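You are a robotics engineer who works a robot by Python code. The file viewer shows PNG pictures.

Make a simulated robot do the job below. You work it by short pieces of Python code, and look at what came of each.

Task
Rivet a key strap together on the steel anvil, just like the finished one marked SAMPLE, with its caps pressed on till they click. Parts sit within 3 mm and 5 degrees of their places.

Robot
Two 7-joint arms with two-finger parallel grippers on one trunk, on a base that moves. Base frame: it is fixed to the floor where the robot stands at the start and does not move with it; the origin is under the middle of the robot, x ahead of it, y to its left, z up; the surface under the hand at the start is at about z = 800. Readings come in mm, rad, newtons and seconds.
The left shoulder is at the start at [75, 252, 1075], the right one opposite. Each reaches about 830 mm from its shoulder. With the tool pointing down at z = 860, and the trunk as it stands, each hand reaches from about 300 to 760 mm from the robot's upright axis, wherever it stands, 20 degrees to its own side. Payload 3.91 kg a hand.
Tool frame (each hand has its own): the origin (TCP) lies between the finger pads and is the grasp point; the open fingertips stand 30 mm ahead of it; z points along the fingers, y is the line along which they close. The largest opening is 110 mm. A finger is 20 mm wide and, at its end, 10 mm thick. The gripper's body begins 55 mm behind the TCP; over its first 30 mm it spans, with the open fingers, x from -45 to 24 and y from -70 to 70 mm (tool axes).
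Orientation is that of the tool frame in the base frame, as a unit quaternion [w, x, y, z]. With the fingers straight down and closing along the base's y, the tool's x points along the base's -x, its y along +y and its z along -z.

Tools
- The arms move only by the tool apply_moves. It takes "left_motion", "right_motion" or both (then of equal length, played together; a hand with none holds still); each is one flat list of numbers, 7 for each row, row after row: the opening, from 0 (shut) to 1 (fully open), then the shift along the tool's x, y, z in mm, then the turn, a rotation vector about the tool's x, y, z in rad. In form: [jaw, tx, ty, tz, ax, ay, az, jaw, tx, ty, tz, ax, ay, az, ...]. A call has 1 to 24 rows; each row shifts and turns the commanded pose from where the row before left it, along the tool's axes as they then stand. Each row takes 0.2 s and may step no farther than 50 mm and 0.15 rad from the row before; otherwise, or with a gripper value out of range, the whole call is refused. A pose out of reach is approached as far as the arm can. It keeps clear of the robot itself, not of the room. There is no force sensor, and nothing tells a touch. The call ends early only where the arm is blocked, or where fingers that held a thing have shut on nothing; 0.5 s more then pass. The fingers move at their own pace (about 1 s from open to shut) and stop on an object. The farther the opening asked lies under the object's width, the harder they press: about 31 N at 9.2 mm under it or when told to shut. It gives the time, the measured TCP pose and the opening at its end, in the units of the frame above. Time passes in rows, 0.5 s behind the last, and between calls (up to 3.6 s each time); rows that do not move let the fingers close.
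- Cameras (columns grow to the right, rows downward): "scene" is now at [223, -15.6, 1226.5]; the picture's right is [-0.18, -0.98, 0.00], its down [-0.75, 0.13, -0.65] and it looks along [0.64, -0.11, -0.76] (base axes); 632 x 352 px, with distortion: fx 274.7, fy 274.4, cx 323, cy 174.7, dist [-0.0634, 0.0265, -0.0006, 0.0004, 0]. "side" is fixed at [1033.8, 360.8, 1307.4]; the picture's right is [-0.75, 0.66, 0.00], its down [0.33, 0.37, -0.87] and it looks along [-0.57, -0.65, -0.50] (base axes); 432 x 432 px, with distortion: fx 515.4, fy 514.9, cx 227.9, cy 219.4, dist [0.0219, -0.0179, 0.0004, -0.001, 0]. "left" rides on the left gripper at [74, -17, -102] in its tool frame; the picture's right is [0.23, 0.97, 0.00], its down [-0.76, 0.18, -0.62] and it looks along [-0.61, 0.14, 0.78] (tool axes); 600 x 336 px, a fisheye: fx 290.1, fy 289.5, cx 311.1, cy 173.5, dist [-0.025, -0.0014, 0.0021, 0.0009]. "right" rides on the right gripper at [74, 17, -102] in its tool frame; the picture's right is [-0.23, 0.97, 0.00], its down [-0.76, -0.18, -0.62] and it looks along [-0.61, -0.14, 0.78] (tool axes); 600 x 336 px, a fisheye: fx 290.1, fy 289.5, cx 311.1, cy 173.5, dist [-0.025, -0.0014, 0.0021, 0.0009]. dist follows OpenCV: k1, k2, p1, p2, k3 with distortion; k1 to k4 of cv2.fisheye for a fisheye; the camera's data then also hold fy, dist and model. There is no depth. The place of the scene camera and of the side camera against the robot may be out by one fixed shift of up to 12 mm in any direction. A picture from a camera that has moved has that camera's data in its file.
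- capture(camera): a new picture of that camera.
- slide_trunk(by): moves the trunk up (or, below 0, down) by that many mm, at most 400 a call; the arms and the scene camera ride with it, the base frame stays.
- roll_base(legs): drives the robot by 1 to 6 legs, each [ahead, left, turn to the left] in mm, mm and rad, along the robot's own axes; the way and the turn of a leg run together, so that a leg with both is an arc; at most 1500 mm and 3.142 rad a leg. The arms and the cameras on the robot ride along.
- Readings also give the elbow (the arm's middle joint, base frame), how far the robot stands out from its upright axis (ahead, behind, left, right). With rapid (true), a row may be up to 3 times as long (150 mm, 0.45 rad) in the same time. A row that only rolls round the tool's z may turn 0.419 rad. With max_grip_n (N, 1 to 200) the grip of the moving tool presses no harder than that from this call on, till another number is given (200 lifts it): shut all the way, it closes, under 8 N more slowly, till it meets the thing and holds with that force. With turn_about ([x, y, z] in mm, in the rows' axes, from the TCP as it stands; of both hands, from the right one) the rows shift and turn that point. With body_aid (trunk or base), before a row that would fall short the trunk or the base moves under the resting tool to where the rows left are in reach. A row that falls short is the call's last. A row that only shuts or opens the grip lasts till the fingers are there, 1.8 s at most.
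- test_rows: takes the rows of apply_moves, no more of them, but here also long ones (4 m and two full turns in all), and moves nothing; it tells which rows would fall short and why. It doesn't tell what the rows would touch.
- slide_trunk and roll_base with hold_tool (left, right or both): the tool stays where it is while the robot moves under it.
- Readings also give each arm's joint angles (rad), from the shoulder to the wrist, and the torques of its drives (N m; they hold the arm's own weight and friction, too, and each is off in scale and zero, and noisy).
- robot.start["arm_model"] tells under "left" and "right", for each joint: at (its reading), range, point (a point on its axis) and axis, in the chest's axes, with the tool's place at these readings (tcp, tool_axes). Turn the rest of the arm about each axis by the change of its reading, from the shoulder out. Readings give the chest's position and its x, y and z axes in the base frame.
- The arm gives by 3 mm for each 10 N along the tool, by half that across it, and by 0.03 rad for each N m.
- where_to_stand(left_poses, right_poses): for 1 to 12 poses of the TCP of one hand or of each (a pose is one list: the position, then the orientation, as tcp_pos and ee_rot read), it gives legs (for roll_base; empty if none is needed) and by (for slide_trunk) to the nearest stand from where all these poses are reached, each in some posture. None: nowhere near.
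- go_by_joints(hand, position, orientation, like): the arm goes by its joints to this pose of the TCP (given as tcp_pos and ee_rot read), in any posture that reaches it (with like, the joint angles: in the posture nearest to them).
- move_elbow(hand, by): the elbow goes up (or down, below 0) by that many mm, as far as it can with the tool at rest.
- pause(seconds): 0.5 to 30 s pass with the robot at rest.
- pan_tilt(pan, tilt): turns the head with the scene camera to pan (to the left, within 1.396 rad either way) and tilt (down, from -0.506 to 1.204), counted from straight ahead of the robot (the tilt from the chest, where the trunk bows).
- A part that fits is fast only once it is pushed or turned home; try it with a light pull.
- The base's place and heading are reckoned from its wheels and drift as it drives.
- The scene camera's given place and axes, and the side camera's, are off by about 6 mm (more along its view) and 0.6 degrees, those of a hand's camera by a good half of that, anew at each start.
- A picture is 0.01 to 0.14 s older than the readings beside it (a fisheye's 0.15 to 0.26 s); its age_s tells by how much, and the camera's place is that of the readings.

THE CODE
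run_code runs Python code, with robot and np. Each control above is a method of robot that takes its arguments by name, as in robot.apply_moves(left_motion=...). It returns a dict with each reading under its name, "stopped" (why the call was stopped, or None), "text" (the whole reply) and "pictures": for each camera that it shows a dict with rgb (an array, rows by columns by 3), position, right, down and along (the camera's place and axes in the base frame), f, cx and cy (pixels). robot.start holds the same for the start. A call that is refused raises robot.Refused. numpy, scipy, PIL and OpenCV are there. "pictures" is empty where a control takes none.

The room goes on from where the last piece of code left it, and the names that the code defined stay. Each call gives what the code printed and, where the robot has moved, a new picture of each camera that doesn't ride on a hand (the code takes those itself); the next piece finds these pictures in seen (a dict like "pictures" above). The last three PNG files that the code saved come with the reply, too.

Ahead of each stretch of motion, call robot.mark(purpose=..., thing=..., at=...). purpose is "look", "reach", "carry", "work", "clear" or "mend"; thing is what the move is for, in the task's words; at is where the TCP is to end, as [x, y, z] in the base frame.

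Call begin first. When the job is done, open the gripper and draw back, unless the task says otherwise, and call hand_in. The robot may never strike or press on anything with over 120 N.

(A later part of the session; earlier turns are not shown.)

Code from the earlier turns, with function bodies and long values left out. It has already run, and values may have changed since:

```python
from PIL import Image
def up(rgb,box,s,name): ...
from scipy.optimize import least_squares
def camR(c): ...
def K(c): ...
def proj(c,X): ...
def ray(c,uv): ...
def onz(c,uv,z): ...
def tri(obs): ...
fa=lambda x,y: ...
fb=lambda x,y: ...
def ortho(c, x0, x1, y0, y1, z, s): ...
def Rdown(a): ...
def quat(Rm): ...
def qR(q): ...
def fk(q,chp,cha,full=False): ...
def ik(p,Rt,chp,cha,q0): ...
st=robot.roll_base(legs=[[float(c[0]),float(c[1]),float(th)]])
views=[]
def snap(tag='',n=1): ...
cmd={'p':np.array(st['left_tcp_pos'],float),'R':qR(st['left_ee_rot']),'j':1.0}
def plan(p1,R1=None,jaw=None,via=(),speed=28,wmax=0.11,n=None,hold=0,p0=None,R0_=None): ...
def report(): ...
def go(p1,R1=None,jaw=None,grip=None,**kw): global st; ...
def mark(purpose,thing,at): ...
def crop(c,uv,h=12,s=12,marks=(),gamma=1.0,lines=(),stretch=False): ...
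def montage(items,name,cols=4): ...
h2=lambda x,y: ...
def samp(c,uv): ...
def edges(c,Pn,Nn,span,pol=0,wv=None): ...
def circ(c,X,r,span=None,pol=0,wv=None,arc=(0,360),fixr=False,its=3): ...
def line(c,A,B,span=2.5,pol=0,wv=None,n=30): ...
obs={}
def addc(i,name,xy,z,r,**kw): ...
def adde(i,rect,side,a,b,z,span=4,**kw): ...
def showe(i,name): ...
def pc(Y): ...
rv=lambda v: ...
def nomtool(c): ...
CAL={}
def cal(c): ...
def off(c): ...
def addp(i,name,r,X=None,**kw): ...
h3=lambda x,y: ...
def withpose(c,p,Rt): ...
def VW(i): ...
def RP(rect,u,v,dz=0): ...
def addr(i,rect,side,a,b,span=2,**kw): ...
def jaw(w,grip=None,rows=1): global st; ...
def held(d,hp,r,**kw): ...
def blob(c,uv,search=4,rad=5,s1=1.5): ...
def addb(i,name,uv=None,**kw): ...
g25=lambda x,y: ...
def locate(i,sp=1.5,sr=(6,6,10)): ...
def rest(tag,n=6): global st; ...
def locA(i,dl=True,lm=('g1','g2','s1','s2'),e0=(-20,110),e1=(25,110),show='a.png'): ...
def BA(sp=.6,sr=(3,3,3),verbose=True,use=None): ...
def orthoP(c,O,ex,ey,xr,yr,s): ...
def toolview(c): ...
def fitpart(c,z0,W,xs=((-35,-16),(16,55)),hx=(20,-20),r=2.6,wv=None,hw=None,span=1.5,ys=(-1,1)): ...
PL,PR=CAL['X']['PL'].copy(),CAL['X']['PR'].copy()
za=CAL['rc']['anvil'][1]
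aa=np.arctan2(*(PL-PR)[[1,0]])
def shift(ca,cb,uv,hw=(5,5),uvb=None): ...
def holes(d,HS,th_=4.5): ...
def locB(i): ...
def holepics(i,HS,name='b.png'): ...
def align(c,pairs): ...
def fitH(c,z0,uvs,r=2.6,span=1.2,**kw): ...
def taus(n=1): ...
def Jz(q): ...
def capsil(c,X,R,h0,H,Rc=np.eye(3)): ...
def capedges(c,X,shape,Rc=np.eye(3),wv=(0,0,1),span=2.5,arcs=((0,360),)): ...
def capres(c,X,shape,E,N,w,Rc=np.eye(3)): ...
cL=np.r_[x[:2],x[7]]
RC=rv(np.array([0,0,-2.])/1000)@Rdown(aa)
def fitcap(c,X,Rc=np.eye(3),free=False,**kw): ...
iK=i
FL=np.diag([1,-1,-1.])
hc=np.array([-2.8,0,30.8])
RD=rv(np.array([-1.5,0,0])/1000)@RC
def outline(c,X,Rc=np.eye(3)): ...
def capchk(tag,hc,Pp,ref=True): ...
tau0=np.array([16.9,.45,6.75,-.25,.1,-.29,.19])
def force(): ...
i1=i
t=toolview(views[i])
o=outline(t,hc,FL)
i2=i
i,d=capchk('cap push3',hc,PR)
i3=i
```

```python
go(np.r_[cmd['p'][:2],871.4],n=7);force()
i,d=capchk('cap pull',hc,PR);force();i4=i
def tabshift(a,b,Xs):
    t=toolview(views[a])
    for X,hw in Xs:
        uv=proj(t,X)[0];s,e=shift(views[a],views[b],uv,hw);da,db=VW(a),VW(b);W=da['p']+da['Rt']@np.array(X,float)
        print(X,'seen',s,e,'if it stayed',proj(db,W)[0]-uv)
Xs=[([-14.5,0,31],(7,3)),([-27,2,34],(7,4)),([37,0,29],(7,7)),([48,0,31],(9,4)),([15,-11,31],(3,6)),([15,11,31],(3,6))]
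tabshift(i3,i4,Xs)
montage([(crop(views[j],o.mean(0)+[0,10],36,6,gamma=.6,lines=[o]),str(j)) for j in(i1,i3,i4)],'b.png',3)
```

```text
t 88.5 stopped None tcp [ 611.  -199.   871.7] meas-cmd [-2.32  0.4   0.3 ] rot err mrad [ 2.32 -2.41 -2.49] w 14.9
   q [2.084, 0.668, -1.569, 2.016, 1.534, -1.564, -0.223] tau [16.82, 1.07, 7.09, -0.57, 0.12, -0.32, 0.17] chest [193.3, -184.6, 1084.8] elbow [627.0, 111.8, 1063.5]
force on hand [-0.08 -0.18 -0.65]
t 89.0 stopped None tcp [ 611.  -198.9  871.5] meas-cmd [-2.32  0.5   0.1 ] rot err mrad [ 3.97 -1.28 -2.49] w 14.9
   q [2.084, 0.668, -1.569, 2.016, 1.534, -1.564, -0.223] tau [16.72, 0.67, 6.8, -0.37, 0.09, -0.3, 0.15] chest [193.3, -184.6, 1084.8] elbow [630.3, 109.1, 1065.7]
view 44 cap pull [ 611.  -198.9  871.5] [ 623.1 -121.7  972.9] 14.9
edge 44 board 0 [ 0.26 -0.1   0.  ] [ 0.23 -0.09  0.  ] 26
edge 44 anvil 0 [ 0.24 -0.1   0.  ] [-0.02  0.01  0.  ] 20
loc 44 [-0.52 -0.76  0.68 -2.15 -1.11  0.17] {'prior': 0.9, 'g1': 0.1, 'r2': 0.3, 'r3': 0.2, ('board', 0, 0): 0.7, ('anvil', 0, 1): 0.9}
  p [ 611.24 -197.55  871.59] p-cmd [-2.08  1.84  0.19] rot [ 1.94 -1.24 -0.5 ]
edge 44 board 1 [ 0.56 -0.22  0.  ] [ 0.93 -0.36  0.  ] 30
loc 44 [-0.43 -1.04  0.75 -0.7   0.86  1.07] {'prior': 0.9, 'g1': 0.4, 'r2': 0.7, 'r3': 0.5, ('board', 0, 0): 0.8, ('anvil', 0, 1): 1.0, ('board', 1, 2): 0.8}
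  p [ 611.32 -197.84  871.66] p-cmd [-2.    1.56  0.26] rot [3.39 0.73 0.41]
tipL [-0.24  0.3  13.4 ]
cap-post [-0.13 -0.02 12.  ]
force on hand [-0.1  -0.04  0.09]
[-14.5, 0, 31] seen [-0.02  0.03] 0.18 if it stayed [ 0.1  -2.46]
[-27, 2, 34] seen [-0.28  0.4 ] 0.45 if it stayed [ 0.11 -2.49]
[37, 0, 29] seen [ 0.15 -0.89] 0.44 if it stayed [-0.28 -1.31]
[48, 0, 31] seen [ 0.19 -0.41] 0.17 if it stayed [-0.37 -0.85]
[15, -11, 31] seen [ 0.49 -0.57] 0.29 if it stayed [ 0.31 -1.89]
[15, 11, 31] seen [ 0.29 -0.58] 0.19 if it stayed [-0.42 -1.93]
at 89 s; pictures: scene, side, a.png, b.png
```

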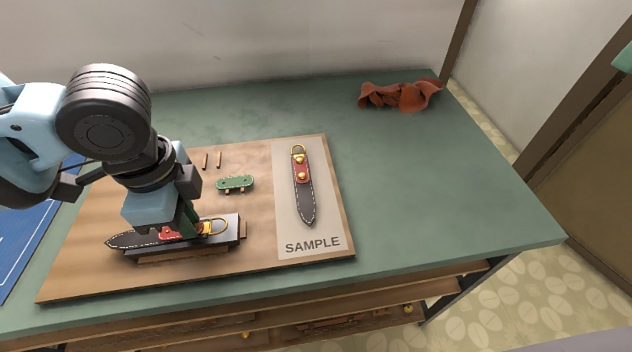

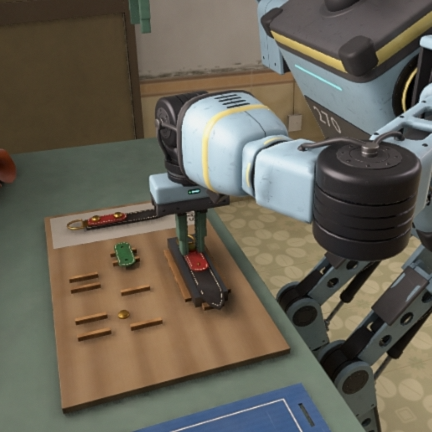

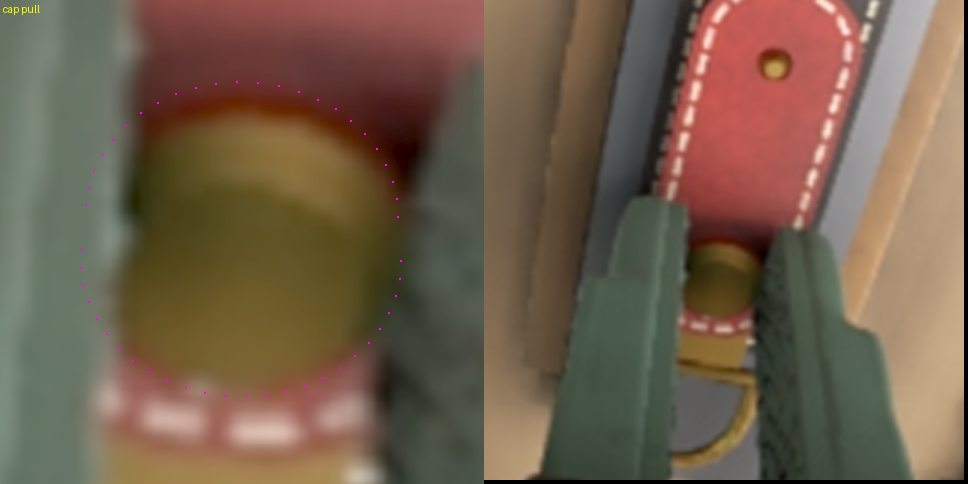

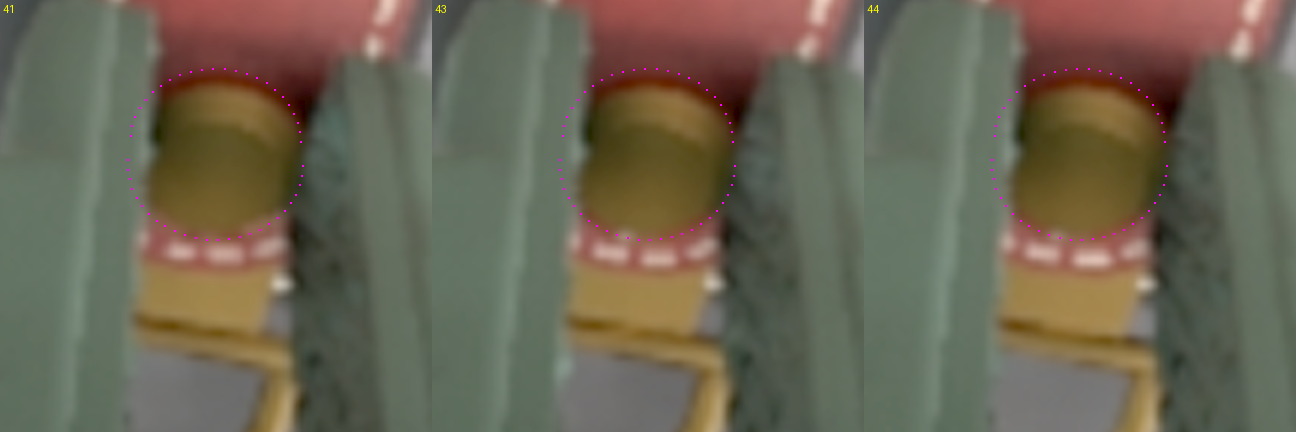

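```python
go(np.r_[cmd['p'][:2],868.6],n=3);force()
i,d=capchk('cap back',hc,PR);force();i5=i
tabshift(i3,i5,Xs)
assert d['p'][2]<869.6
mark('clear','rivet cap',cmd['p']+[0,0,30])
jaw(27)
c=snap('cap1 released',5);crop(c,[312,115],85,6,gamma=.8).save('b.png')
```

```text
t 89.7 stopped None tcp [ 612.1 -198.8  869.6] meas-cmd [-1.22  0.6   1.  ] rot err mrad [ 3.97 -1.28 -2.49] w 14.9
   q [2.08, 0.668, -1.571, 2.014, 1.529, -1.56, -0.223] tau [16.45, 0.55, 6.37, -0.51, 0.0, -0.22, 0.17] chest [193.3, -184.6, 1084.8] elbow [627.0, 110.9, 1065.4]
force on hand [-0.45  0.38  1.55]
t 90.2 stopped None tcp [ 612.1 -198.8  869.5] meas-cmd [-1.22  0.6   0.9 ] rot err mrad [ 3.97 -1.28 -2.49] w 14.9
   q [2.08, 0.668, -1.571, 2.014, 1.529, -1.56, -0.223] tau [16.48, 0.49, 6.38, -0.14, 0.11, -0.32, 0.22] chest [193.2, -184.6, 1084.8] elbow [627.0, 110.9, 1065.4]
view 45 cap back [ 612.1 -198.8  869.5] [ 622.6 -121.8  969.8] 14.9
edge 45 board 0 [ 0.27 -0.11  0.  ] [ 0.09 -0.03  0.  ] 26
edge 45 anvil 0 [-0.02  0.01  0.  ] [-0.33  0.13  0.  ] 20
loc 45 [-0.23 -0.63  1.26 -1.42 -1.83 -1.66] {'prior': 1.0, 'g1': 0.1, 'r2': 0.1, 'r3': 0.0, ('board', 0, 0): 0.8, ('anvil', 0, 1): 0.8}
  p [ 611.16 -197.59  869.11] p-cmd [-2.15  1.81  0.51] rot [ 2.14 -2.12 -0.73]
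edge 45 board 1 [ 0.56 -0.22  0.  ] [ 0.98 -0.38  0.  ] 30
loc 45 [-0.15 -0.91  1.33  0.    0.18 -0.7 ] {'prior': 1.1, 'g1': 0.4, 'r2': 0.5, 'r3': 0.7, ('board', 0, 0): 0.9, ('anvil', 0, 1): 0.9, ('board', 1, 2): 0.9}
  p [ 611.24 -197.88  869.18] p-cmd [-2.07  1.52  0.58] rot [ 3.56 -0.1   0.22]
tipL [-0.35  0.26 13.4 ]
cap-post [-0.18 -0.06  9.52]
force on hand [ 0.06 -0.14  1.04]
[-14.5, 0, 31] seen [-0.1   0.22] 0.27 if it stayed [ 0.1 -0.1]
[-27, 2, 34] seen [-0.09  0.14] 0.42 if it stayed [ 0.1 -0.1]
[37, 0, 29] seen [0.09 0.35] 0.18 if it stayed [0.08 0.1 ]
[48, 0, 31] seen [0.76 0.61] 0.22 if it stayed [0.08 0.19]
[15, -11, 31] seen [0.27 0.2 ] 0.23 if it stayed [ 0.18 -0.04]
[15, 11, 31] seen [0.25 0.34] 0.18 if it stayed [0.04 0.01]
t 90.8 stopped None tcp [ 609.9 -198.2  868.3] meas-cmd [-3.42  1.2  -0.3 ] rot err mrad [ 2.32 -2.41 -2.49] w 27.1
   q [2.079, 0.67, -1.571, 2.019, 1.527, -1.56, -0.222] tau [16.17, 1.22, 6.15, -0.1, 0.15, -0.36, 0.19] chest [193.2, -184.6, 1084.8] elbow [627.0, 110.9, 1065.4]
view 46 cap1 released [ 609.9 -198.2  868.3] [ 621.4 -121.6  970.3] 27.1
at 91 s; pictures: scene, side, a.png, b.png
```

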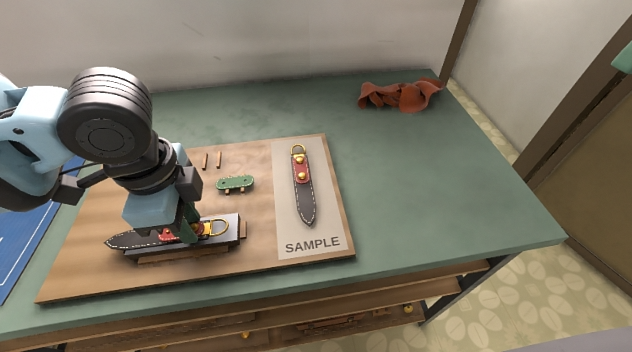

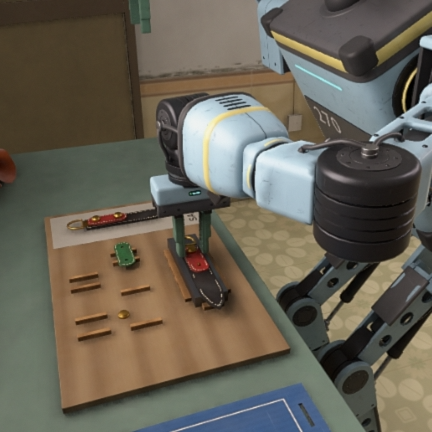

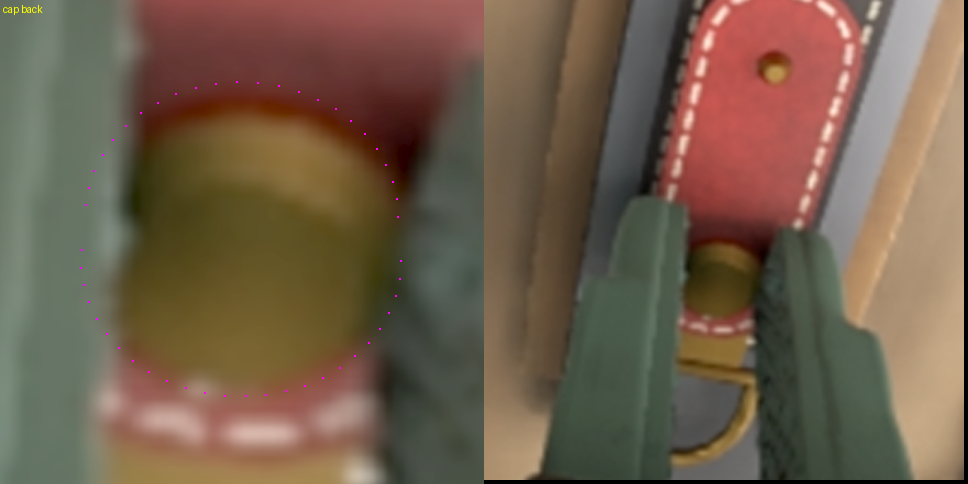

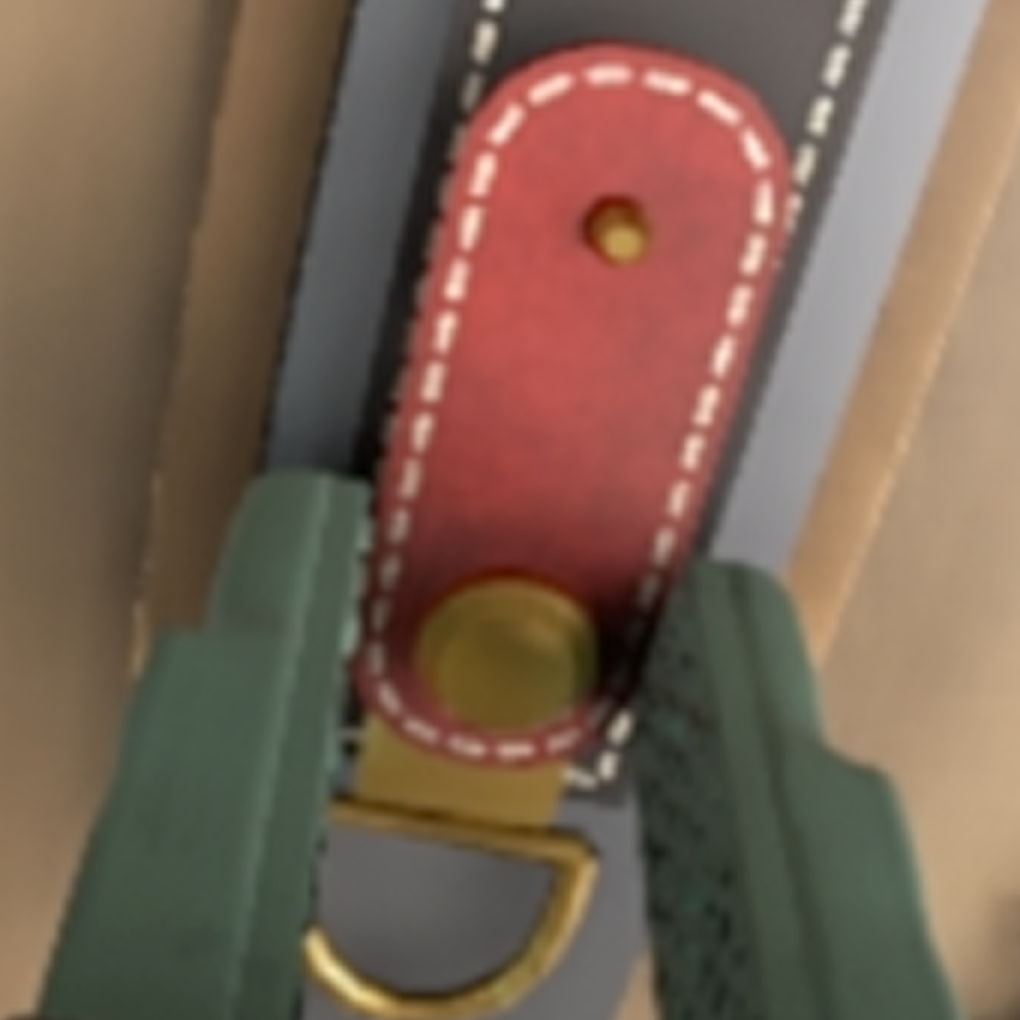

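```python
iE=len(views)-1
g=np.r_[cL[:2],841.3]+Rdown(aa)[:,0]*1.5;tgt=g+[0,0,13]-np.array([-2.4,2.4,-.5])
mark('reach','second rivet cap',g)
go(tgt,RC,27,via=[cmd['p']+[0,0,40],tgt+[0,0,42]],speed=28)
i=rest('cap2 above');d=VW(i);off(views[i]);showe(i,'a.png');t=toolview(views[i])
X,im=fitcap(d,cL);rel=d['Rt'].T@(X-d['p']);print(X-cL,rel);montage([im],'b.png',1)
addb(i,'r2',rad=8);addr(i,'board',1,60,160,3);addr(i,'board',0,60,150,4);obs.pop((i,'r2'));dd=locate(i)
```

```text
t 93.6 stopped None tcp [ 761.9 -164.9  855. ] meas-cmd [-0.99  0.72  0.2 ] rot err mrad [-3.31 -2.25 -2.5 ] w 26.9
   q [2.063, 0.681, -1.576, 1.524, 1.527, -1.525, -0.728] tau [18.91, 0.9, 6.5, -0.58, 0.17, -0.21, 0.19] chest [192.7, -184.6, 1087.0] elbow [628.2, 115.1, 1060.5]
t 94.1 stopped None tcp [ 761.7 -164.7  854.8] meas-cmd [-1.19  0.92  0.  ] rot err mrad [-0.53 -2.78 -2.5 ] w 26.9
   q [2.061, 0.682, -1.576, 1.524, 1.527, -1.525, -0.726] tau [19.8, 1.16, 6.82, -0.07, 0.11, -0.35, 0.14] chest [192.7, -184.6, 1086.9] elbow [628.2, 115.1, 1060.5]
view 47 cap2 above [ 761.7 -164.7  854.8] [773.  -87.6 956.9] 26.9
tool [ 761.69 -162.81  855.  ] tool-cmd [-1.2   2.81  0.2 ] tip-cmd [-1.13  2.76  0.2 ] rot [-1.68 -2.43 -1.31]
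  fk-cmd [-1.13  1.18 -1.05] [-1.5  -0.96  0.18]
cap [ 760.93 -164.36  811.57] res 0.24878523844869704 0.045099515782172084
[0.99 0.25 0.  ] [-1.69 -0.26 43.42]
edge 47 board 1 [ 1.35 -0.53  0.  ] [ 1.41 -0.55  0.  ] 30
edge 47 board 0 [ 0.8  -0.31  0.  ] [ 0.47 -0.18  0.  ] 30
loc 47 [-0.8   0.31 -0.57 -0.32  1.91 -0.49] {'prior': 0.8, ('board', 1, 0): 0.6, ('board', 0, 1): 1.0}
  p [ 760.89 -162.5   854.43] p-cmd [-2.    3.12 -0.37] rot [-2.01 -0.52 -1.8 ]
at 94 s; pictures: scene, side, a.png, b.png
```

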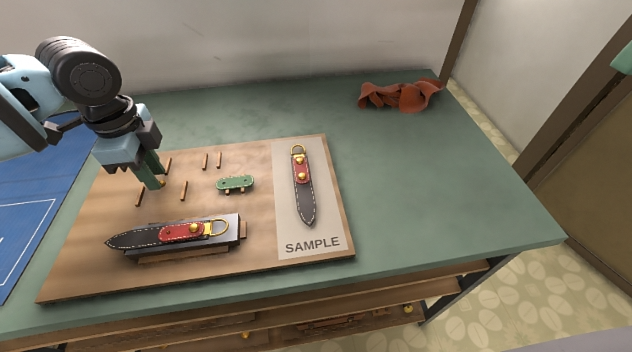

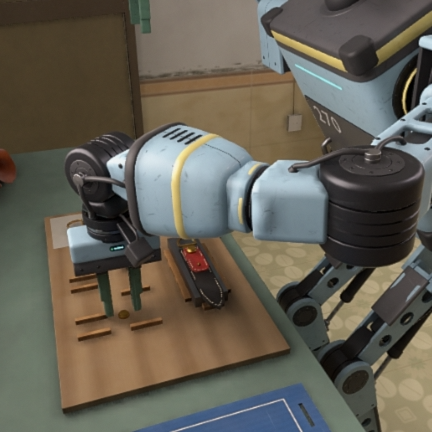

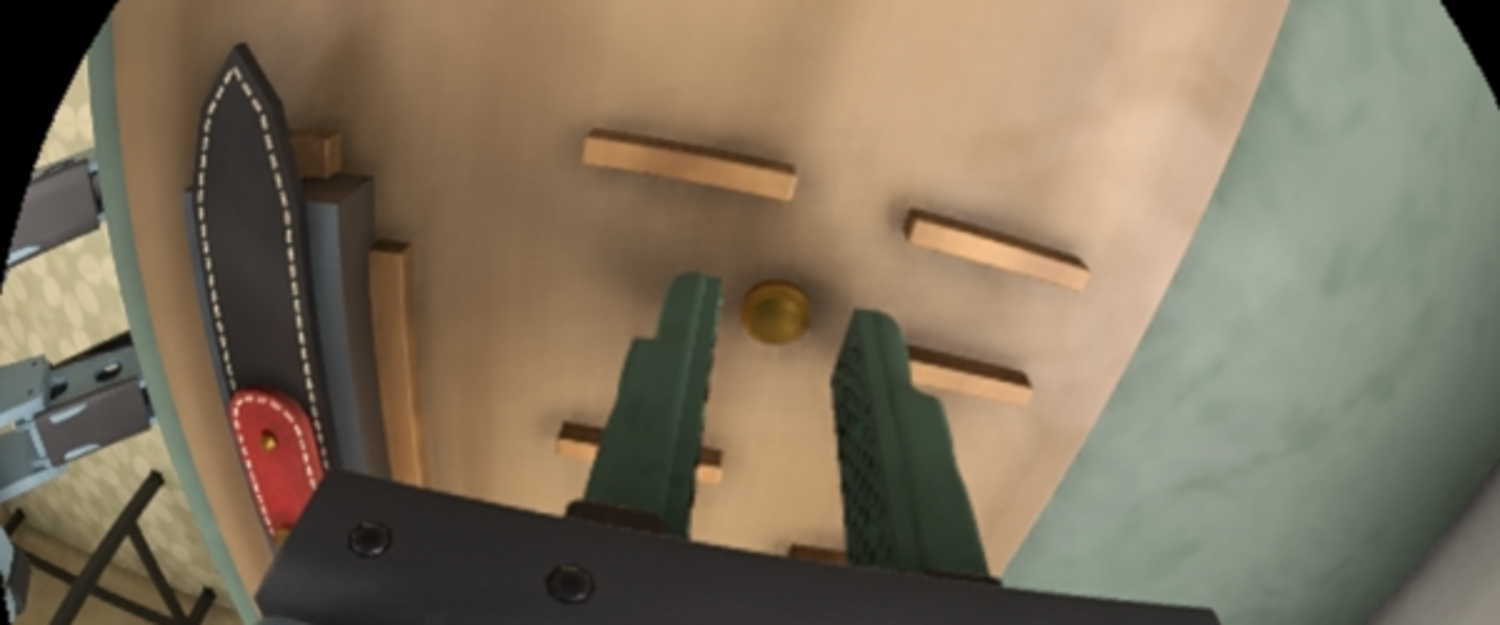

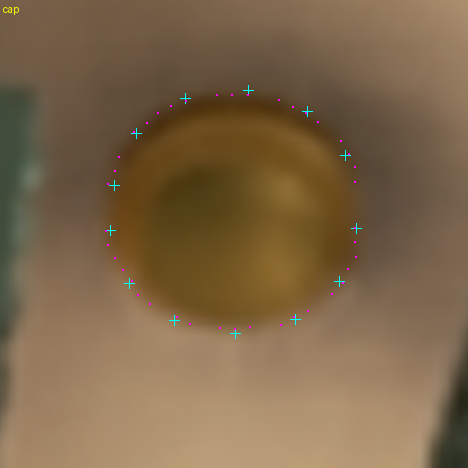

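```python
print(dd['Rt'].T@(CAL['X']['r2']-dd['p']))
cmd['j']=21/110.
lat=cmd['R']@[0,-.25,0];lat[2]=0
go(cmd['p']+lat+[0,0,-11.8],n=6)
jaw(0,25)
i=rest('cap2 gripped');off(views[i]);t=toolview(views[i]);iK2=i
addr(i,'board',1,60,155,3);addr(i,'board',0,60,145,4);dd=locate(i)
hz=(dd['p'][2]+cal(views[i])['p'][2])/2-cL[2];print(hz)
h2_,im=fitcap(t,[-1.5,0,hz],FL,wv=(-.6,0,1),arcs=((40,130),(220,330)))
h1_,im1=fitcap(toolview(views[iK]),hc,FL,wv=(-.6,0,1),arcs=((40,130),(220,330)))
montage([im,im1],'b.png',2)
```

```text
[-6.7  23.29 40.46]
t 95.8 stopped None tcp [ 760.4 -163.3  843. ] meas-cmd [-2.26  2.23  0.  ] rot err mrad [-0.53 -2.78 -2.5 ] w 21.2
   q [2.042, 0.681, -1.58, 1.522, 1.511, -1.508, -0.728] tau [19.26, 0.28, 6.85, -0.31, 0.14, -0.21, 0.12] chest [192.8, -184.6, 1086.9] elbow [628.3, 115.0, 1053.1]
t 96.3 stopped None tcp [ 760.5 -163.4  842.9] meas-cmd [-2.16  2.13 -0.1 ] rot err mrad [-0.53 -2.78 -2.5 ] w 15.1
   q [2.04, 0.681, -1.58, 1.522, 1.511, -1.508, -0.728] tau [19.38, 0.64, 7.01, -0.49, 0.09, -0.28, 0.2] chest [192.8, -184.7, 1086.9] elbow [628.3, 115.0, 1053.1]
t 96.8 stopped None tcp [ 760.5 -163.4  842.9] meas-cmd [-2.16  2.13 -0.1 ] rot err mrad [-0.53 -2.78 -2.5 ] w 15.1
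   q [2.04, 0.681, -1.58, 1.522, 1.511, -1.508, -0.728] tau [19.61, 0.92, 6.98, -0.29, 0.1, -0.28, 0.17] chest [192.8, -184.7, 1086.9] elbow [628.3, 115.0, 1053.1]
view 48 cap2 gripped [ 760.5 -163.4  842.9] [771.7 -87.  946.5] 15.1
tool [ 760.6  -162.02  844.43] tool-cmd [-2.06  3.51  1.43] tip-cmd [-1.97  3.52  1.43] rot [ 0.43 -3.21  0.4 ]
  fk-cmd [-1.33  1.44 -1.18] [-0.37 -1.12 -1.9 ]
edge 48 board 1 [ 1.7  -0.66  0.  ] [ 1.64 -0.64  0.  ] 30
edge 48 board 0 [-1.66  0.65  0.  ] [-2.09  0.82  0.  ] 30
loc 48 [-0.44  0.17 -1.72 -1.38 -0.5  -2.01] {'prior': 1.2, ('board', 1, 0): 0.8, ('board', 0, 1): 1.1}
  p [ 760.16 -161.85  842.71] p-cmd [-2.5   3.68 -0.29] rot [-0.95 -3.71 -1.61]
31.994805685414462
cap [-2.63 -0.21 31.99] res 0.17433490011922004 0.2734681730027575
cap [-2.84 -0.19 30.8 ] res 0.478938071211239 0.45255796483520544
at 97 s; pictures: scene, side, b.png
```

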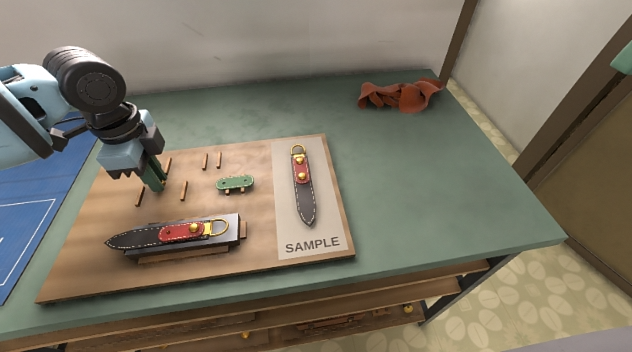

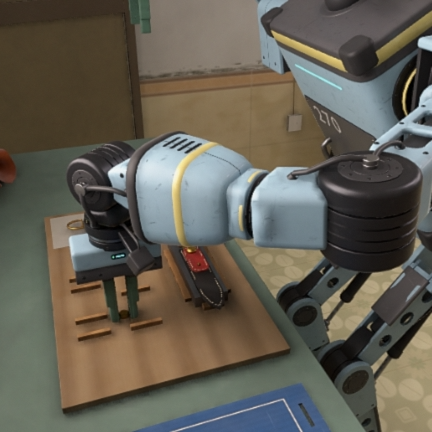

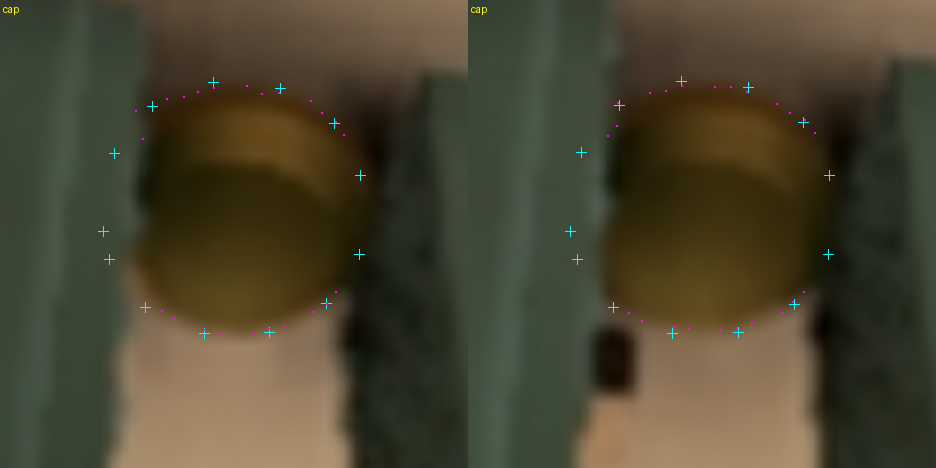

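```python
hc2=np.array([-2.1,0,31.1]);aim=np.array([-.3,.3,0]);biasA=np.array([-2.2,2.0,-0.4])
tgt=np.r_[PL[:2],za]+aim+[0,0,13.7+2.5+32.2]-Rdown(aa)[:,0]*hc2[0]-biasA
mark('carry','second rivet cap',tgt-[0,0,7])
go(tgt,RD,via=[cmd['p']+[0,0,58],tgt+[0,0,24]],speed=26)
i=rest('cap2 hover');t=toolview(views[i])
def locC(i):
    it=[addb(i,'g1')]+[addb(i,n,rad=7) for n in('r2','r3')];addr(i,'board',0,0,130,3);addr(i,'anvil',0,85,135,2.5);addr(i,'anvil',1,90,135,2.5);locate(i)
    addr(i,'board',1,20,150,2.5);return locate(i)
d=locC(i);print('cap-post',d['p']+d['Rt']@hc2-PL)
def planeshift(da,db,O,xr,yr):
    B=Rdown(aa);X,Y=np.meshgrid(np.arange(*xr,.25),np.arange(*yr,.25));W=O+X.reshape(-1,1)*B[:,0]+Y.reshape(-1,1)*B[:,1]
    nz=lambda I:(I-I.mean())/I.std();A=nz(samp(da,proj(da,W))[:,1])
    s=least_squares(lambda x:nz(samp(db,proj(db,W+np.r_[x,0]))[:,1])-A,[.05,.05],diff_step=1e-2);return s.x,round(float(np.sqrt((s.fun**2).mean())),2)
O=np.r_[PL[:2],za+8.7]
ref=VW(i5);print('tab shift',planeshift(ref,d,O,(4,13),(-9,9)),planeshift(VW(i3),d,O,(4,13),(-9,9)))
o=outline(t,hc2,FL);showe(i,'a.png');montage([(crop(views[j],o.mean(0),22,10,gamma=.6,lines=[o]),str(j)) for j in(iK2,i)],'b.png',2)
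```

```text
t 99.7 stopped None tcp [ 624.6 -161.   877.6] meas-cmd [-3.14  2.08 -0.11] rot err mrad [-0.68 -3.9  -2.5 ] w 15.1
   q [2.093, 0.785, -1.56, 2.054, 1.548, -1.571, -0.302] tau [15.71, 0.82, 6.25, -0.39, -0.01, -0.21, 0.2] chest [192.5, -185.0, 1084.3] elbow [617.9, 147.9, 1066.8]
t 100.2 stopped None tcp [ 624.7 -160.9  877.1] meas-cmd [-3.04  2.18 -0.61] rot err mrad [ 0.97 -2.78 -2.5 ] w 15.1
   q [2.093, 0.785, -1.56, 2.054, 1.546, -1.571, -0.302] tau [16.57, 0.7, 6.81, -0.37, 0.08, -0.31, 0.19] chest [192.5, -185.0, 1084.2] elbow [617.9, 147.9, 1066.8]
view 49 cap2 hover [ 624.7 -160.9  877.1] [637.2 -86.2 978.9] 15.1
edge 49 board 0 [ 1.47 -0.57  0.  ] [ 0.88 -0.34  0.  ] 30
edge 49 anvil 0 [ 1.07 -0.42  0.  ] [ 0.89 -0.35  0.  ] 30
edge 49 anvil 1 [ 0.84 -0.33  0.  ] [ 0.81 -0.32  0.  ] 30
loc 49 [-0.76  1.07  0.52 -2.08  0.09 -1.62] {'prior': 1.0, 'g1': 0.7, 'r2': 1.2, 'r3': 0.4, ('board', 0, 0): 1.1, ('anvil', 0, 1): 1.1, ('anvil', 1, 2): 0.8}
  p [ 625.24 -160.21  877.41] p-cmd [-2.5   2.87 -0.3 ] rot [-0.73 -1.71 -0.59]
edge 49 board 1 [ 0.51 -0.2   0.  ] [ 0.62 -0.24  0.  ] 30
loc 49 [-0.71  0.9   0.53 -1.64  1.6  -1.13] {'prior': 0.9, 'g1': 0.8, 'r2': 0.9, 'r3': 1.0, ('board', 0, 0): 1.2, ('anvil', 0, 1): 1.1, ('anvil', 1, 2): 0.8, ('board', 1, 3): 0.7}
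  p [ 625.29 -160.38  877.42] p-cmd [-2.45  2.7  -0.29] rot [-0.28 -0.2  -0.1 ]
cap-post [-0.54  0.95 17.51]
tab shift (array([-0.64,  0.15]), 0.55) (array([-0.53,  0.01]), 0.55)
at 100 s; pictures: scene, side, a.png, b.png
```

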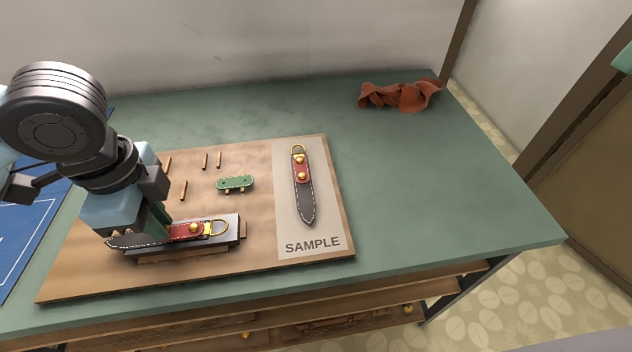

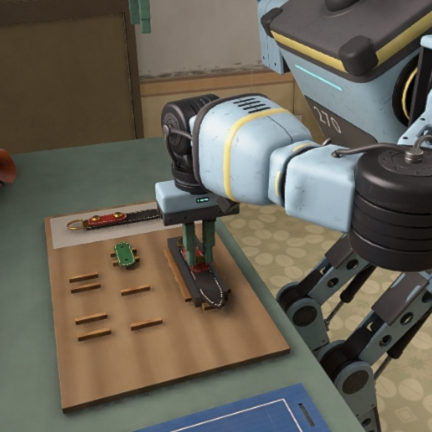

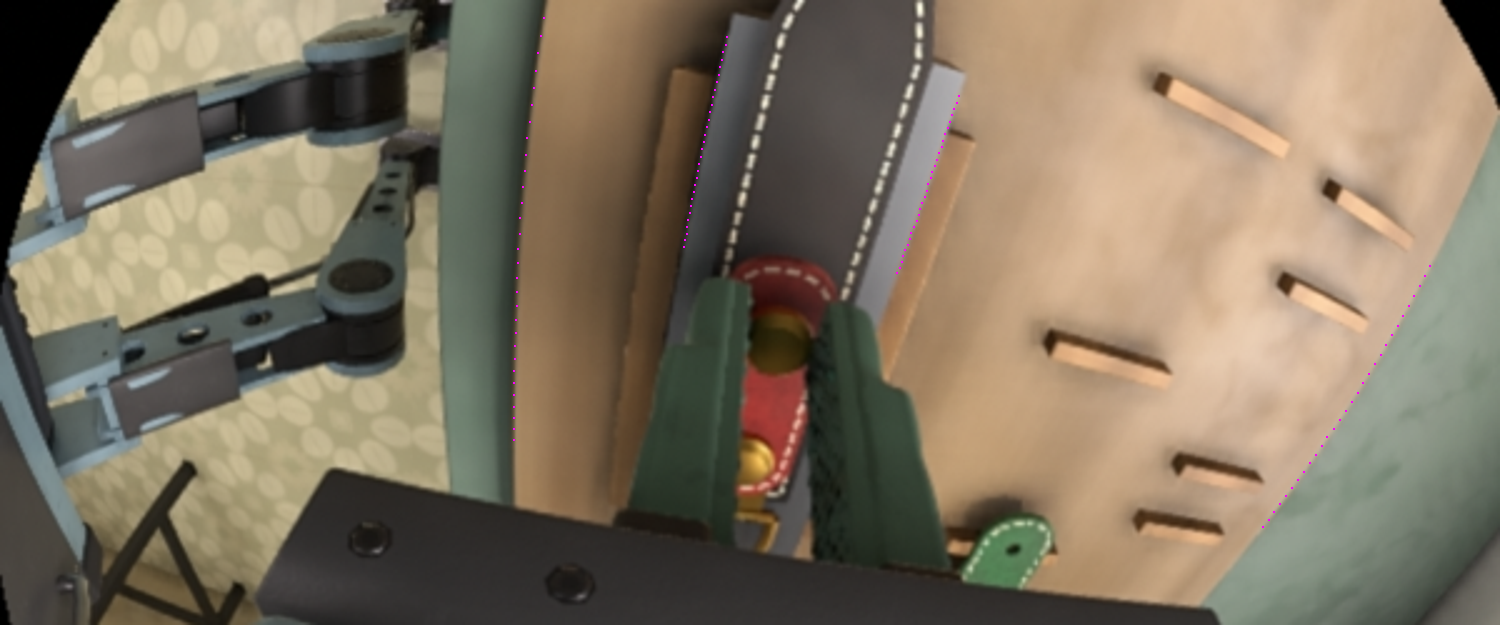

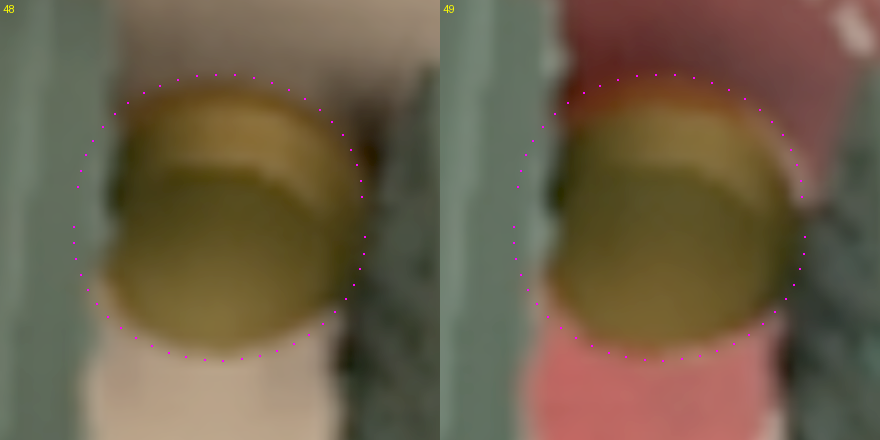

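```python
j=iE
[addb(j,n,rad=7) for n in('r2','r3')];addr(j,'board',0,-15,100,3);addr(j,'anvil',0,65,100,2.5);addr(j,'anvil',1,65,105,2.5);locate(j);addr(j,'board',1,0,120,2.5);dE=locate(j)
XE=circ(dE,np.r_[PL[:2]+[-.3,.4],za+13.3],1.4,span=.8,wv=[0,-1,0])[0];print('tipL',XE-PL)
sh,e=planeshift(dE,d,O,(8.5,13),(-6,7));print('tab shift',sh,e,planeshift(ref,dE,O,(8.5,13),(-6,7)),planeshift(ref,d,O,(8.5,13),(-6,7)))
err=(d['p']+d['Rt']@hc2)[:2]-(XE[:2]+sh);print('err',err)
B=Rdown(aa);Image.fromarray(np.vstack([orthoP(v,O,B[:,0],B[:,1],(-20,40),(-20,20),10) for v in(dE,d)])).save('a.png')
```

```text
edge 46 board 0 [-0.36  0.14  0.  ] [-0.29  0.11  0.  ] 28
edge 46 anvil 0 [-0.32  0.13  0.  ] [-0.32  0.13  0.  ] 30
edge 46 anvil 1 [-0.47  0.18  0.  ] [-0.36  0.14  0.  ] 30
loc 46 [ 0.14 -0.52  0.26 -0.47 -1.46  0.55] {'prior': 0.5, 'r2': 0.2, 'r3': 0.0, ('board', 0, 0): 0.8, ('anvil', 0, 1): 0.9, ('anvil', 1, 2): 0.7}
  p [ 610.25 -197.22  868.58] p-cmd [-17.48 -34.14  -9.13] rot [ 0.36 -4.35 -1.05]
edge 46 board 1 [ 0.21 -0.08  0.  ] [ 0.96 -0.37  0.  ] 30
loc 46 [ 0.19 -0.58  0.2   0.5  -0.4   0.56] {'prior': 0.4, 'r2': 0.6, 'r3': 0.5, ('board', 0, 0): 0.8, ('anvil', 0, 1): 0.9, ('anvil', 1, 2): 0.7, ('board', 1, 3): 1.0}
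  p [ 610.3  -197.29  868.52] p-cmd [-17.43 -34.21  -9.19] rot [ 1.33 -3.3  -1.04]
tipL [-0.43  0.52 13.4 ]
tab shift [-0.17 -0.38] 0.28 (array([-0.54,  0.48]), 0.2) (array([-0.7 ,  0.13]), 0.29)
err [0.06 0.81]
at 100 s; pictures: a.png
```

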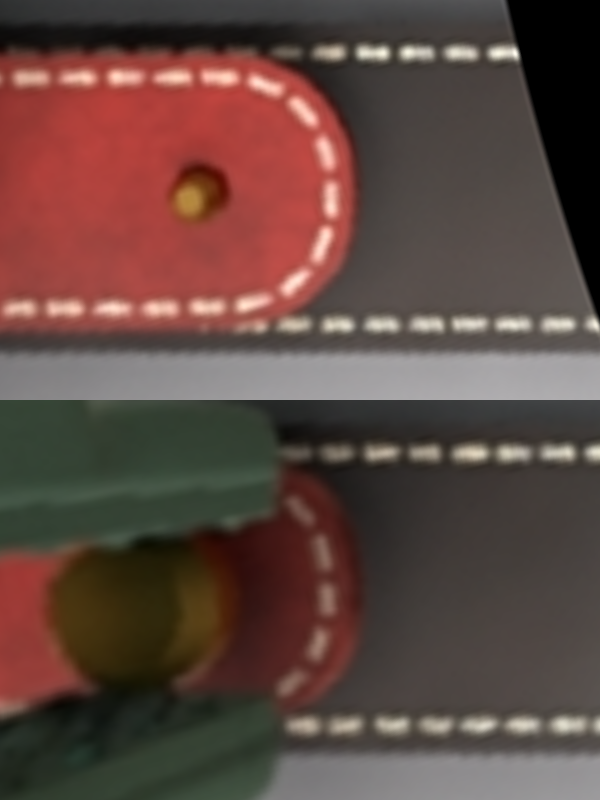

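```python
def chk2(tag):
    i=rest(tag);d=locC(i);force();sh,e=planeshift(dE,d,O,(8.5,13),(-5,7));W=d['p']+d['Rt']@hc2
    print('cap-post',W-PL,'tab shift',sh,e,'err',W[:2]-XE[:2]-sh);t=toolview(views[i])
    montage([(crop(t,o.mean(0),22,11,gamma=.6,lines=[o]),tag),(crop(t,[312,135],80,3,gamma=.8),'')],'a.png',2);return i,d
go(cmd['p']+[-.1,-.55,-4.9],via=[cmd['p']+[-.1,-.55,-1]],n=4)
i,d=chk2('cap2 on')
```

```text
t 101.2 stopped None tcp [ 625.7 -162.1  872.7] meas-cmd [-1.94  1.53 -0.11] rot err mrad [ 0.97 -2.78 -2.5 ] w 15.1
   q [2.084, 0.784, -1.564, 2.053, 1.538, -1.566, -0.3] tau [16.06, 0.4, 6.52, -0.41, 0.08, -0.25, 0.18] chest [192.6, -185.0, 1084.2] elbow [621.7, 147.3, 1065.0]
t 101.8 stopped None tcp [ 625.7 -162.1  872.6] meas-cmd [-1.94  1.53 -0.21] rot err mrad [ 0.97 -2.78 -2.5 ] w 15.1
   q [2.084, 0.782, -1.564, 2.053, 1.538, -1.566, -0.3] tau [16.27, 0.74, 6.65, -0.76, 0.13, -0.27, 0.15] chest [192.6, -185.0, 1084.2] elbow [621.7, 147.3, 1065.0]
view 50 cap2 on [ 625.7 -162.1  872.6] [637.1 -85.5 974.4] 15.1
edge 50 board 0 [ 0.68 -0.27  0.  ] [ 0.74 -0.29  0.  ] 30
edge 50 anvil 0 [ 0.65 -0.26  0.  ] [ 0.58 -0.23  0.  ] 30
edge 50 anvil 1 [ 0.36 -0.14  0.  ] [ 0.41 -0.16  0.  ] 30
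loc 50 [-0.95 -0.66  0.71 -1.2  -0.52  0.59] {'prior': 0.9, 'g1': 0.3, 'r2': 1.2, 'r3': 0.4, ('board', 0, 0): 0.7, ('anvil', 0, 1): 1.1, ('anvil', 1, 2): 0.7}
  p [ 624.84 -161.29  873.14] p-cmd [-2.8   2.34  0.33] rot [-0.46 -2.65 -0.29]
edge 50 board 1 [ 0.47 -0.18  0.  ] [ 0.79 -0.31  0.  ] 30
loc 50 [-0.9  -0.85  0.71 -0.84  1.19  1.15] {'prior': 1.0, 'g1': 0.4, 'r2': 0.8, 'r3': 1.1, ('board', 0, 0): 0.8, ('anvil', 0, 1): 1.2, ('anvil', 1, 2): 0.7, ('board', 1, 3): 0.8}
  p [ 624.89 -161.47  873.15] p-cmd [-2.74  2.16  0.33] rot [-0.1  -0.94  0.28]
force on hand [-0.05  0.07  0.89]
cap-post [-0.92 -0.14 13.24] tab shift [-0.07 -0.66] 0.26 err [-0.42  0.  ]
at 102 s; pictures: scene, side, a.png
```

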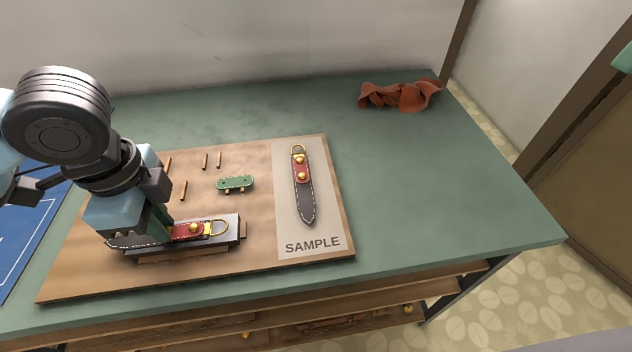

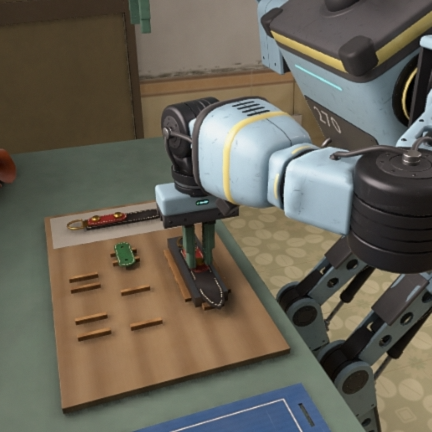

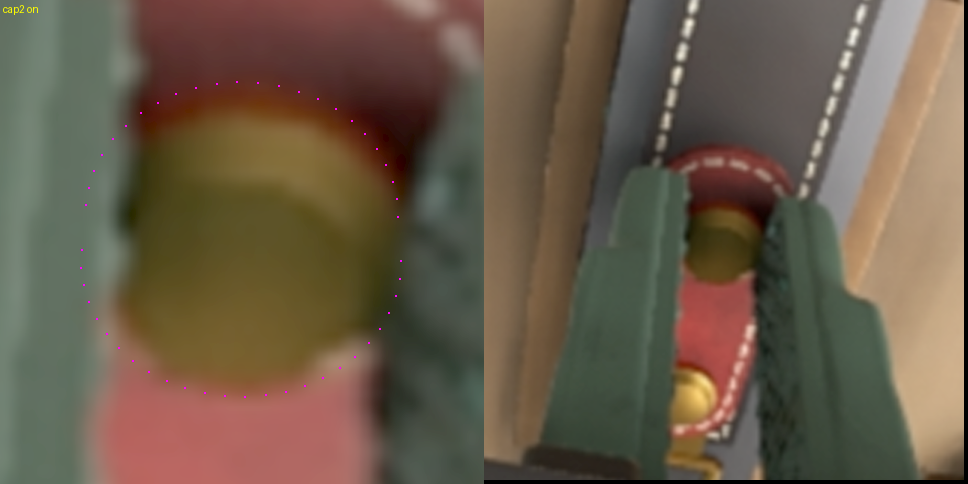

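```python
mark('work','second rivet cap',cmd['p']+[0,0,-4])
go(cmd['p']+[.5,.1,-4.2],n=3)
i,d=chk2('cap2 push1');k1=i
```

```text
t 102.5 stopped None tcp [ 625.8 -162.3  871.4] meas-cmd [-2.34  1.23  2.79] rot err mrad [-1.81 -2.25 -2.5 ] w 15.1
   q [2.079, 0.785, -1.566, 2.053, 1.531, -1.56, -0.302] tau [14.19, 1.45, 5.41, -0.67, -0.02, -0.26, 0.15] chest [192.3, -185.0, 1084.3] elbow [619.3, 146.8, 1063.4]
t 103.0 stopped None tcp [ 626.1 -162.3  870.1] meas-cmd [-2.04  1.23  1.49] rot err mrad [-1.81 -2.25 -2.5 ] w 15.1
   q [2.077, 0.785, -1.567, 2.053, 1.529, -1.56, -0.302] tau [15.06, 1.2, 5.75, -0.32, 0.12, -0.4, 0.21] chest [192.4, -185.0, 1084.3] elbow [619.3, 146.8, 1063.4]
view 51 cap2 push1 [ 626.1 -162.3  870.1] [636.5 -85.5 971. ] 15.1
edge 51 board 0 [ 0.22 -0.08  0.  ] [ 0.13 -0.05  0.  ] 30
edge 51 anvil 0 [ 0.03 -0.01  0.  ] [-0.07  0.03  0.  ] 30
edge 51 anvil 1 [-0.28  0.11  0.  ] [-0.15  0.06  0.  ] 30
loc 51 [ 0.03 -0.02  0.76 -1.99  0.31  0.56] {'prior': 0.6, 'g1': 0.5, 'r2': 0.9, 'r3': 0.3, ('board', 0, 0): 0.9, ('anvil', 0, 1): 1.2, ('anvil', 1, 2): 0.9}
  p [ 625.29 -160.73  869.85] p-cmd [-2.85  2.8   1.23] rot [-2.02 -2.3  -0.13]
edge 51 board 1 [ 0.53 -0.21  0.  ] [ 0.71 -0.28  0.  ] 30
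loc 51 [ 0.08 -0.2   0.77 -1.54  1.91  1.08] {'prior': 0.7, 'g1': 0.6, 'r2': 0.6, 'r3': 1.0, ('board', 0, 0): 1.0, ('anvil', 0, 1): 1.2, ('anvil', 1, 2): 0.9, ('board', 1, 3): 0.7}
  p [ 625.33 -160.9   869.85] p-cmd [-2.8   2.63  1.24] rot [-1.57 -0.71  0.4 ]
force on hand [ 0.   -0.54  3.51]
cap-post [-0.48  0.38  9.95] tab shift [-0.07 -0.64] 0.33 err [0.02 0.51]
at 103 s; pictures: scene, side, a.png
```

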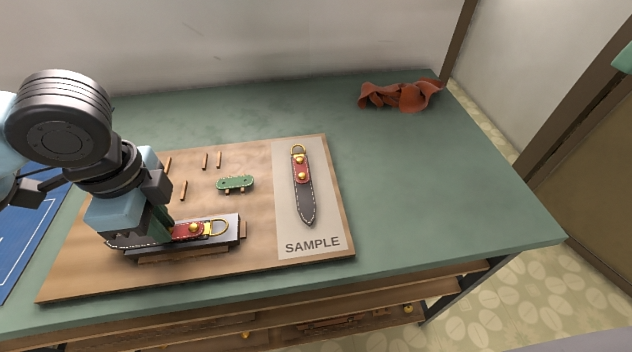

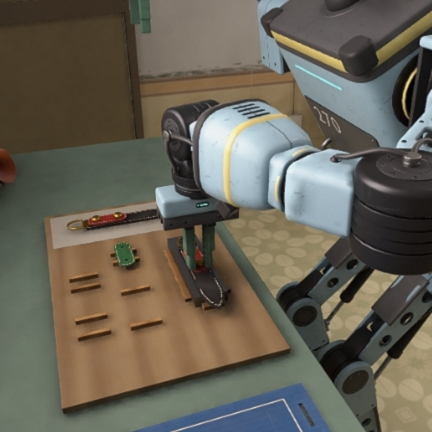

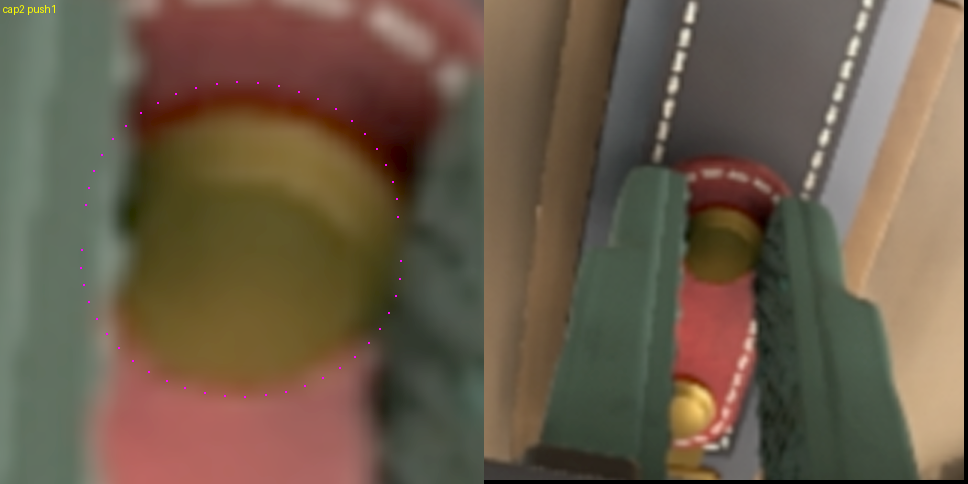

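```python
zc1=cmd['p'][2]
go(cmd['p']+[0,-.2,-20],n=9,grip=40);force()
i,d=chk2('cap2 push2');k2=i
montage([(crop(views[j],o.mean(0),26,11,gamma=.6,lines=[o]),str(j)) for j in(k1,k2)],'b.png',2)
```

```text
t 105.0 stopped None tcp [ 625.7 -161.8  868.7] meas-cmd [-2.44  1.93 20.09] rot err mrad [-3.99 -6.15 -2.5 ] w 15.1
   q [2.066, 0.784, -1.562, 2.046, 1.522, -1.557, -0.309] tau [0.0, 0.14, -6.08, -1.64, -0.73, 0.81, 0.16] chest [189.8, -184.4, 1085.8] elbow [618.2, 147.1, 1059.0]
force on hand [-3.41  5.46 46.01]
t 105.5 stopped None tcp [ 625.7 -161.8  868.7] meas-cmd [-2.44  1.93 20.09] rot err mrad [-3.99 -6.15 -2.5 ] w 15.1
   q [2.066, 0.784, -1.562, 2.046, 1.522, -1.557, -0.311] tau [0.92, 0.01, -6.22, -1.45, -0.62, 0.72, 0.22] chest [189.8, -184.5, 1085.7] elbow [618.2, 147.1, 1059.0]
view 52 cap2 push2 [ 625.7 -161.8  868.7] [636.6 -84.9 969.9] 15.1
edge 52 board 0 [ 0.44 -0.17  0.  ] [ 0.44 -0.17  0.  ] 30
edge 52 anvil 0 [ 0.37 -0.15  0.  ] [ 0.25 -0.1   0.  ] 30
edge 52 anvil 1 [ 0.18 -0.07  0.  ] [ 0.26 -0.1   0.  ] 30
loc 52 [-0.52 -0.48  0.35 -1.03  1.01 -0.29] {'prior': 0.6, 'g1': 0.1, 'r2': 0.9, 'r3': 0.4, ('board', 0, 0): 0.9, ('anvil', 0, 1): 1.1, ('anvil', 1, 2): 0.8}
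  p [ 625.09 -161.07  868.66] p-cmd [-3.04  2.66 20.05] rot [-5.86 -4.79 -1.81]
edge 52 board 1 [ 0.58 -0.23  0.  ] [ 0.77 -0.3   0.  ] 30
loc 52 [-0.48 -0.68  0.36 -0.5   2.75  0.31] {'prior': 0.8, 'g1': 0.4, 'r2': 0.5, 'r3': 1.1, ('board', 0, 0): 0.9, ('anvil', 0, 1): 1.1, ('anvil', 1, 2): 0.7, ('board', 1, 3): 0.7}
  p [ 625.14 -161.27  868.67] p-cmd [-3.    2.46 20.06] rot [-5.33 -3.05 -1.21]
force on hand [-2.94  5.   44.99]
cap-post [-0.61 -0.1   8.77] tab shift [ 0.08 -0.66] 0.32 err [-0.26  0.04]
at 106 s; pictures: scene, side, a.png, b.png
```

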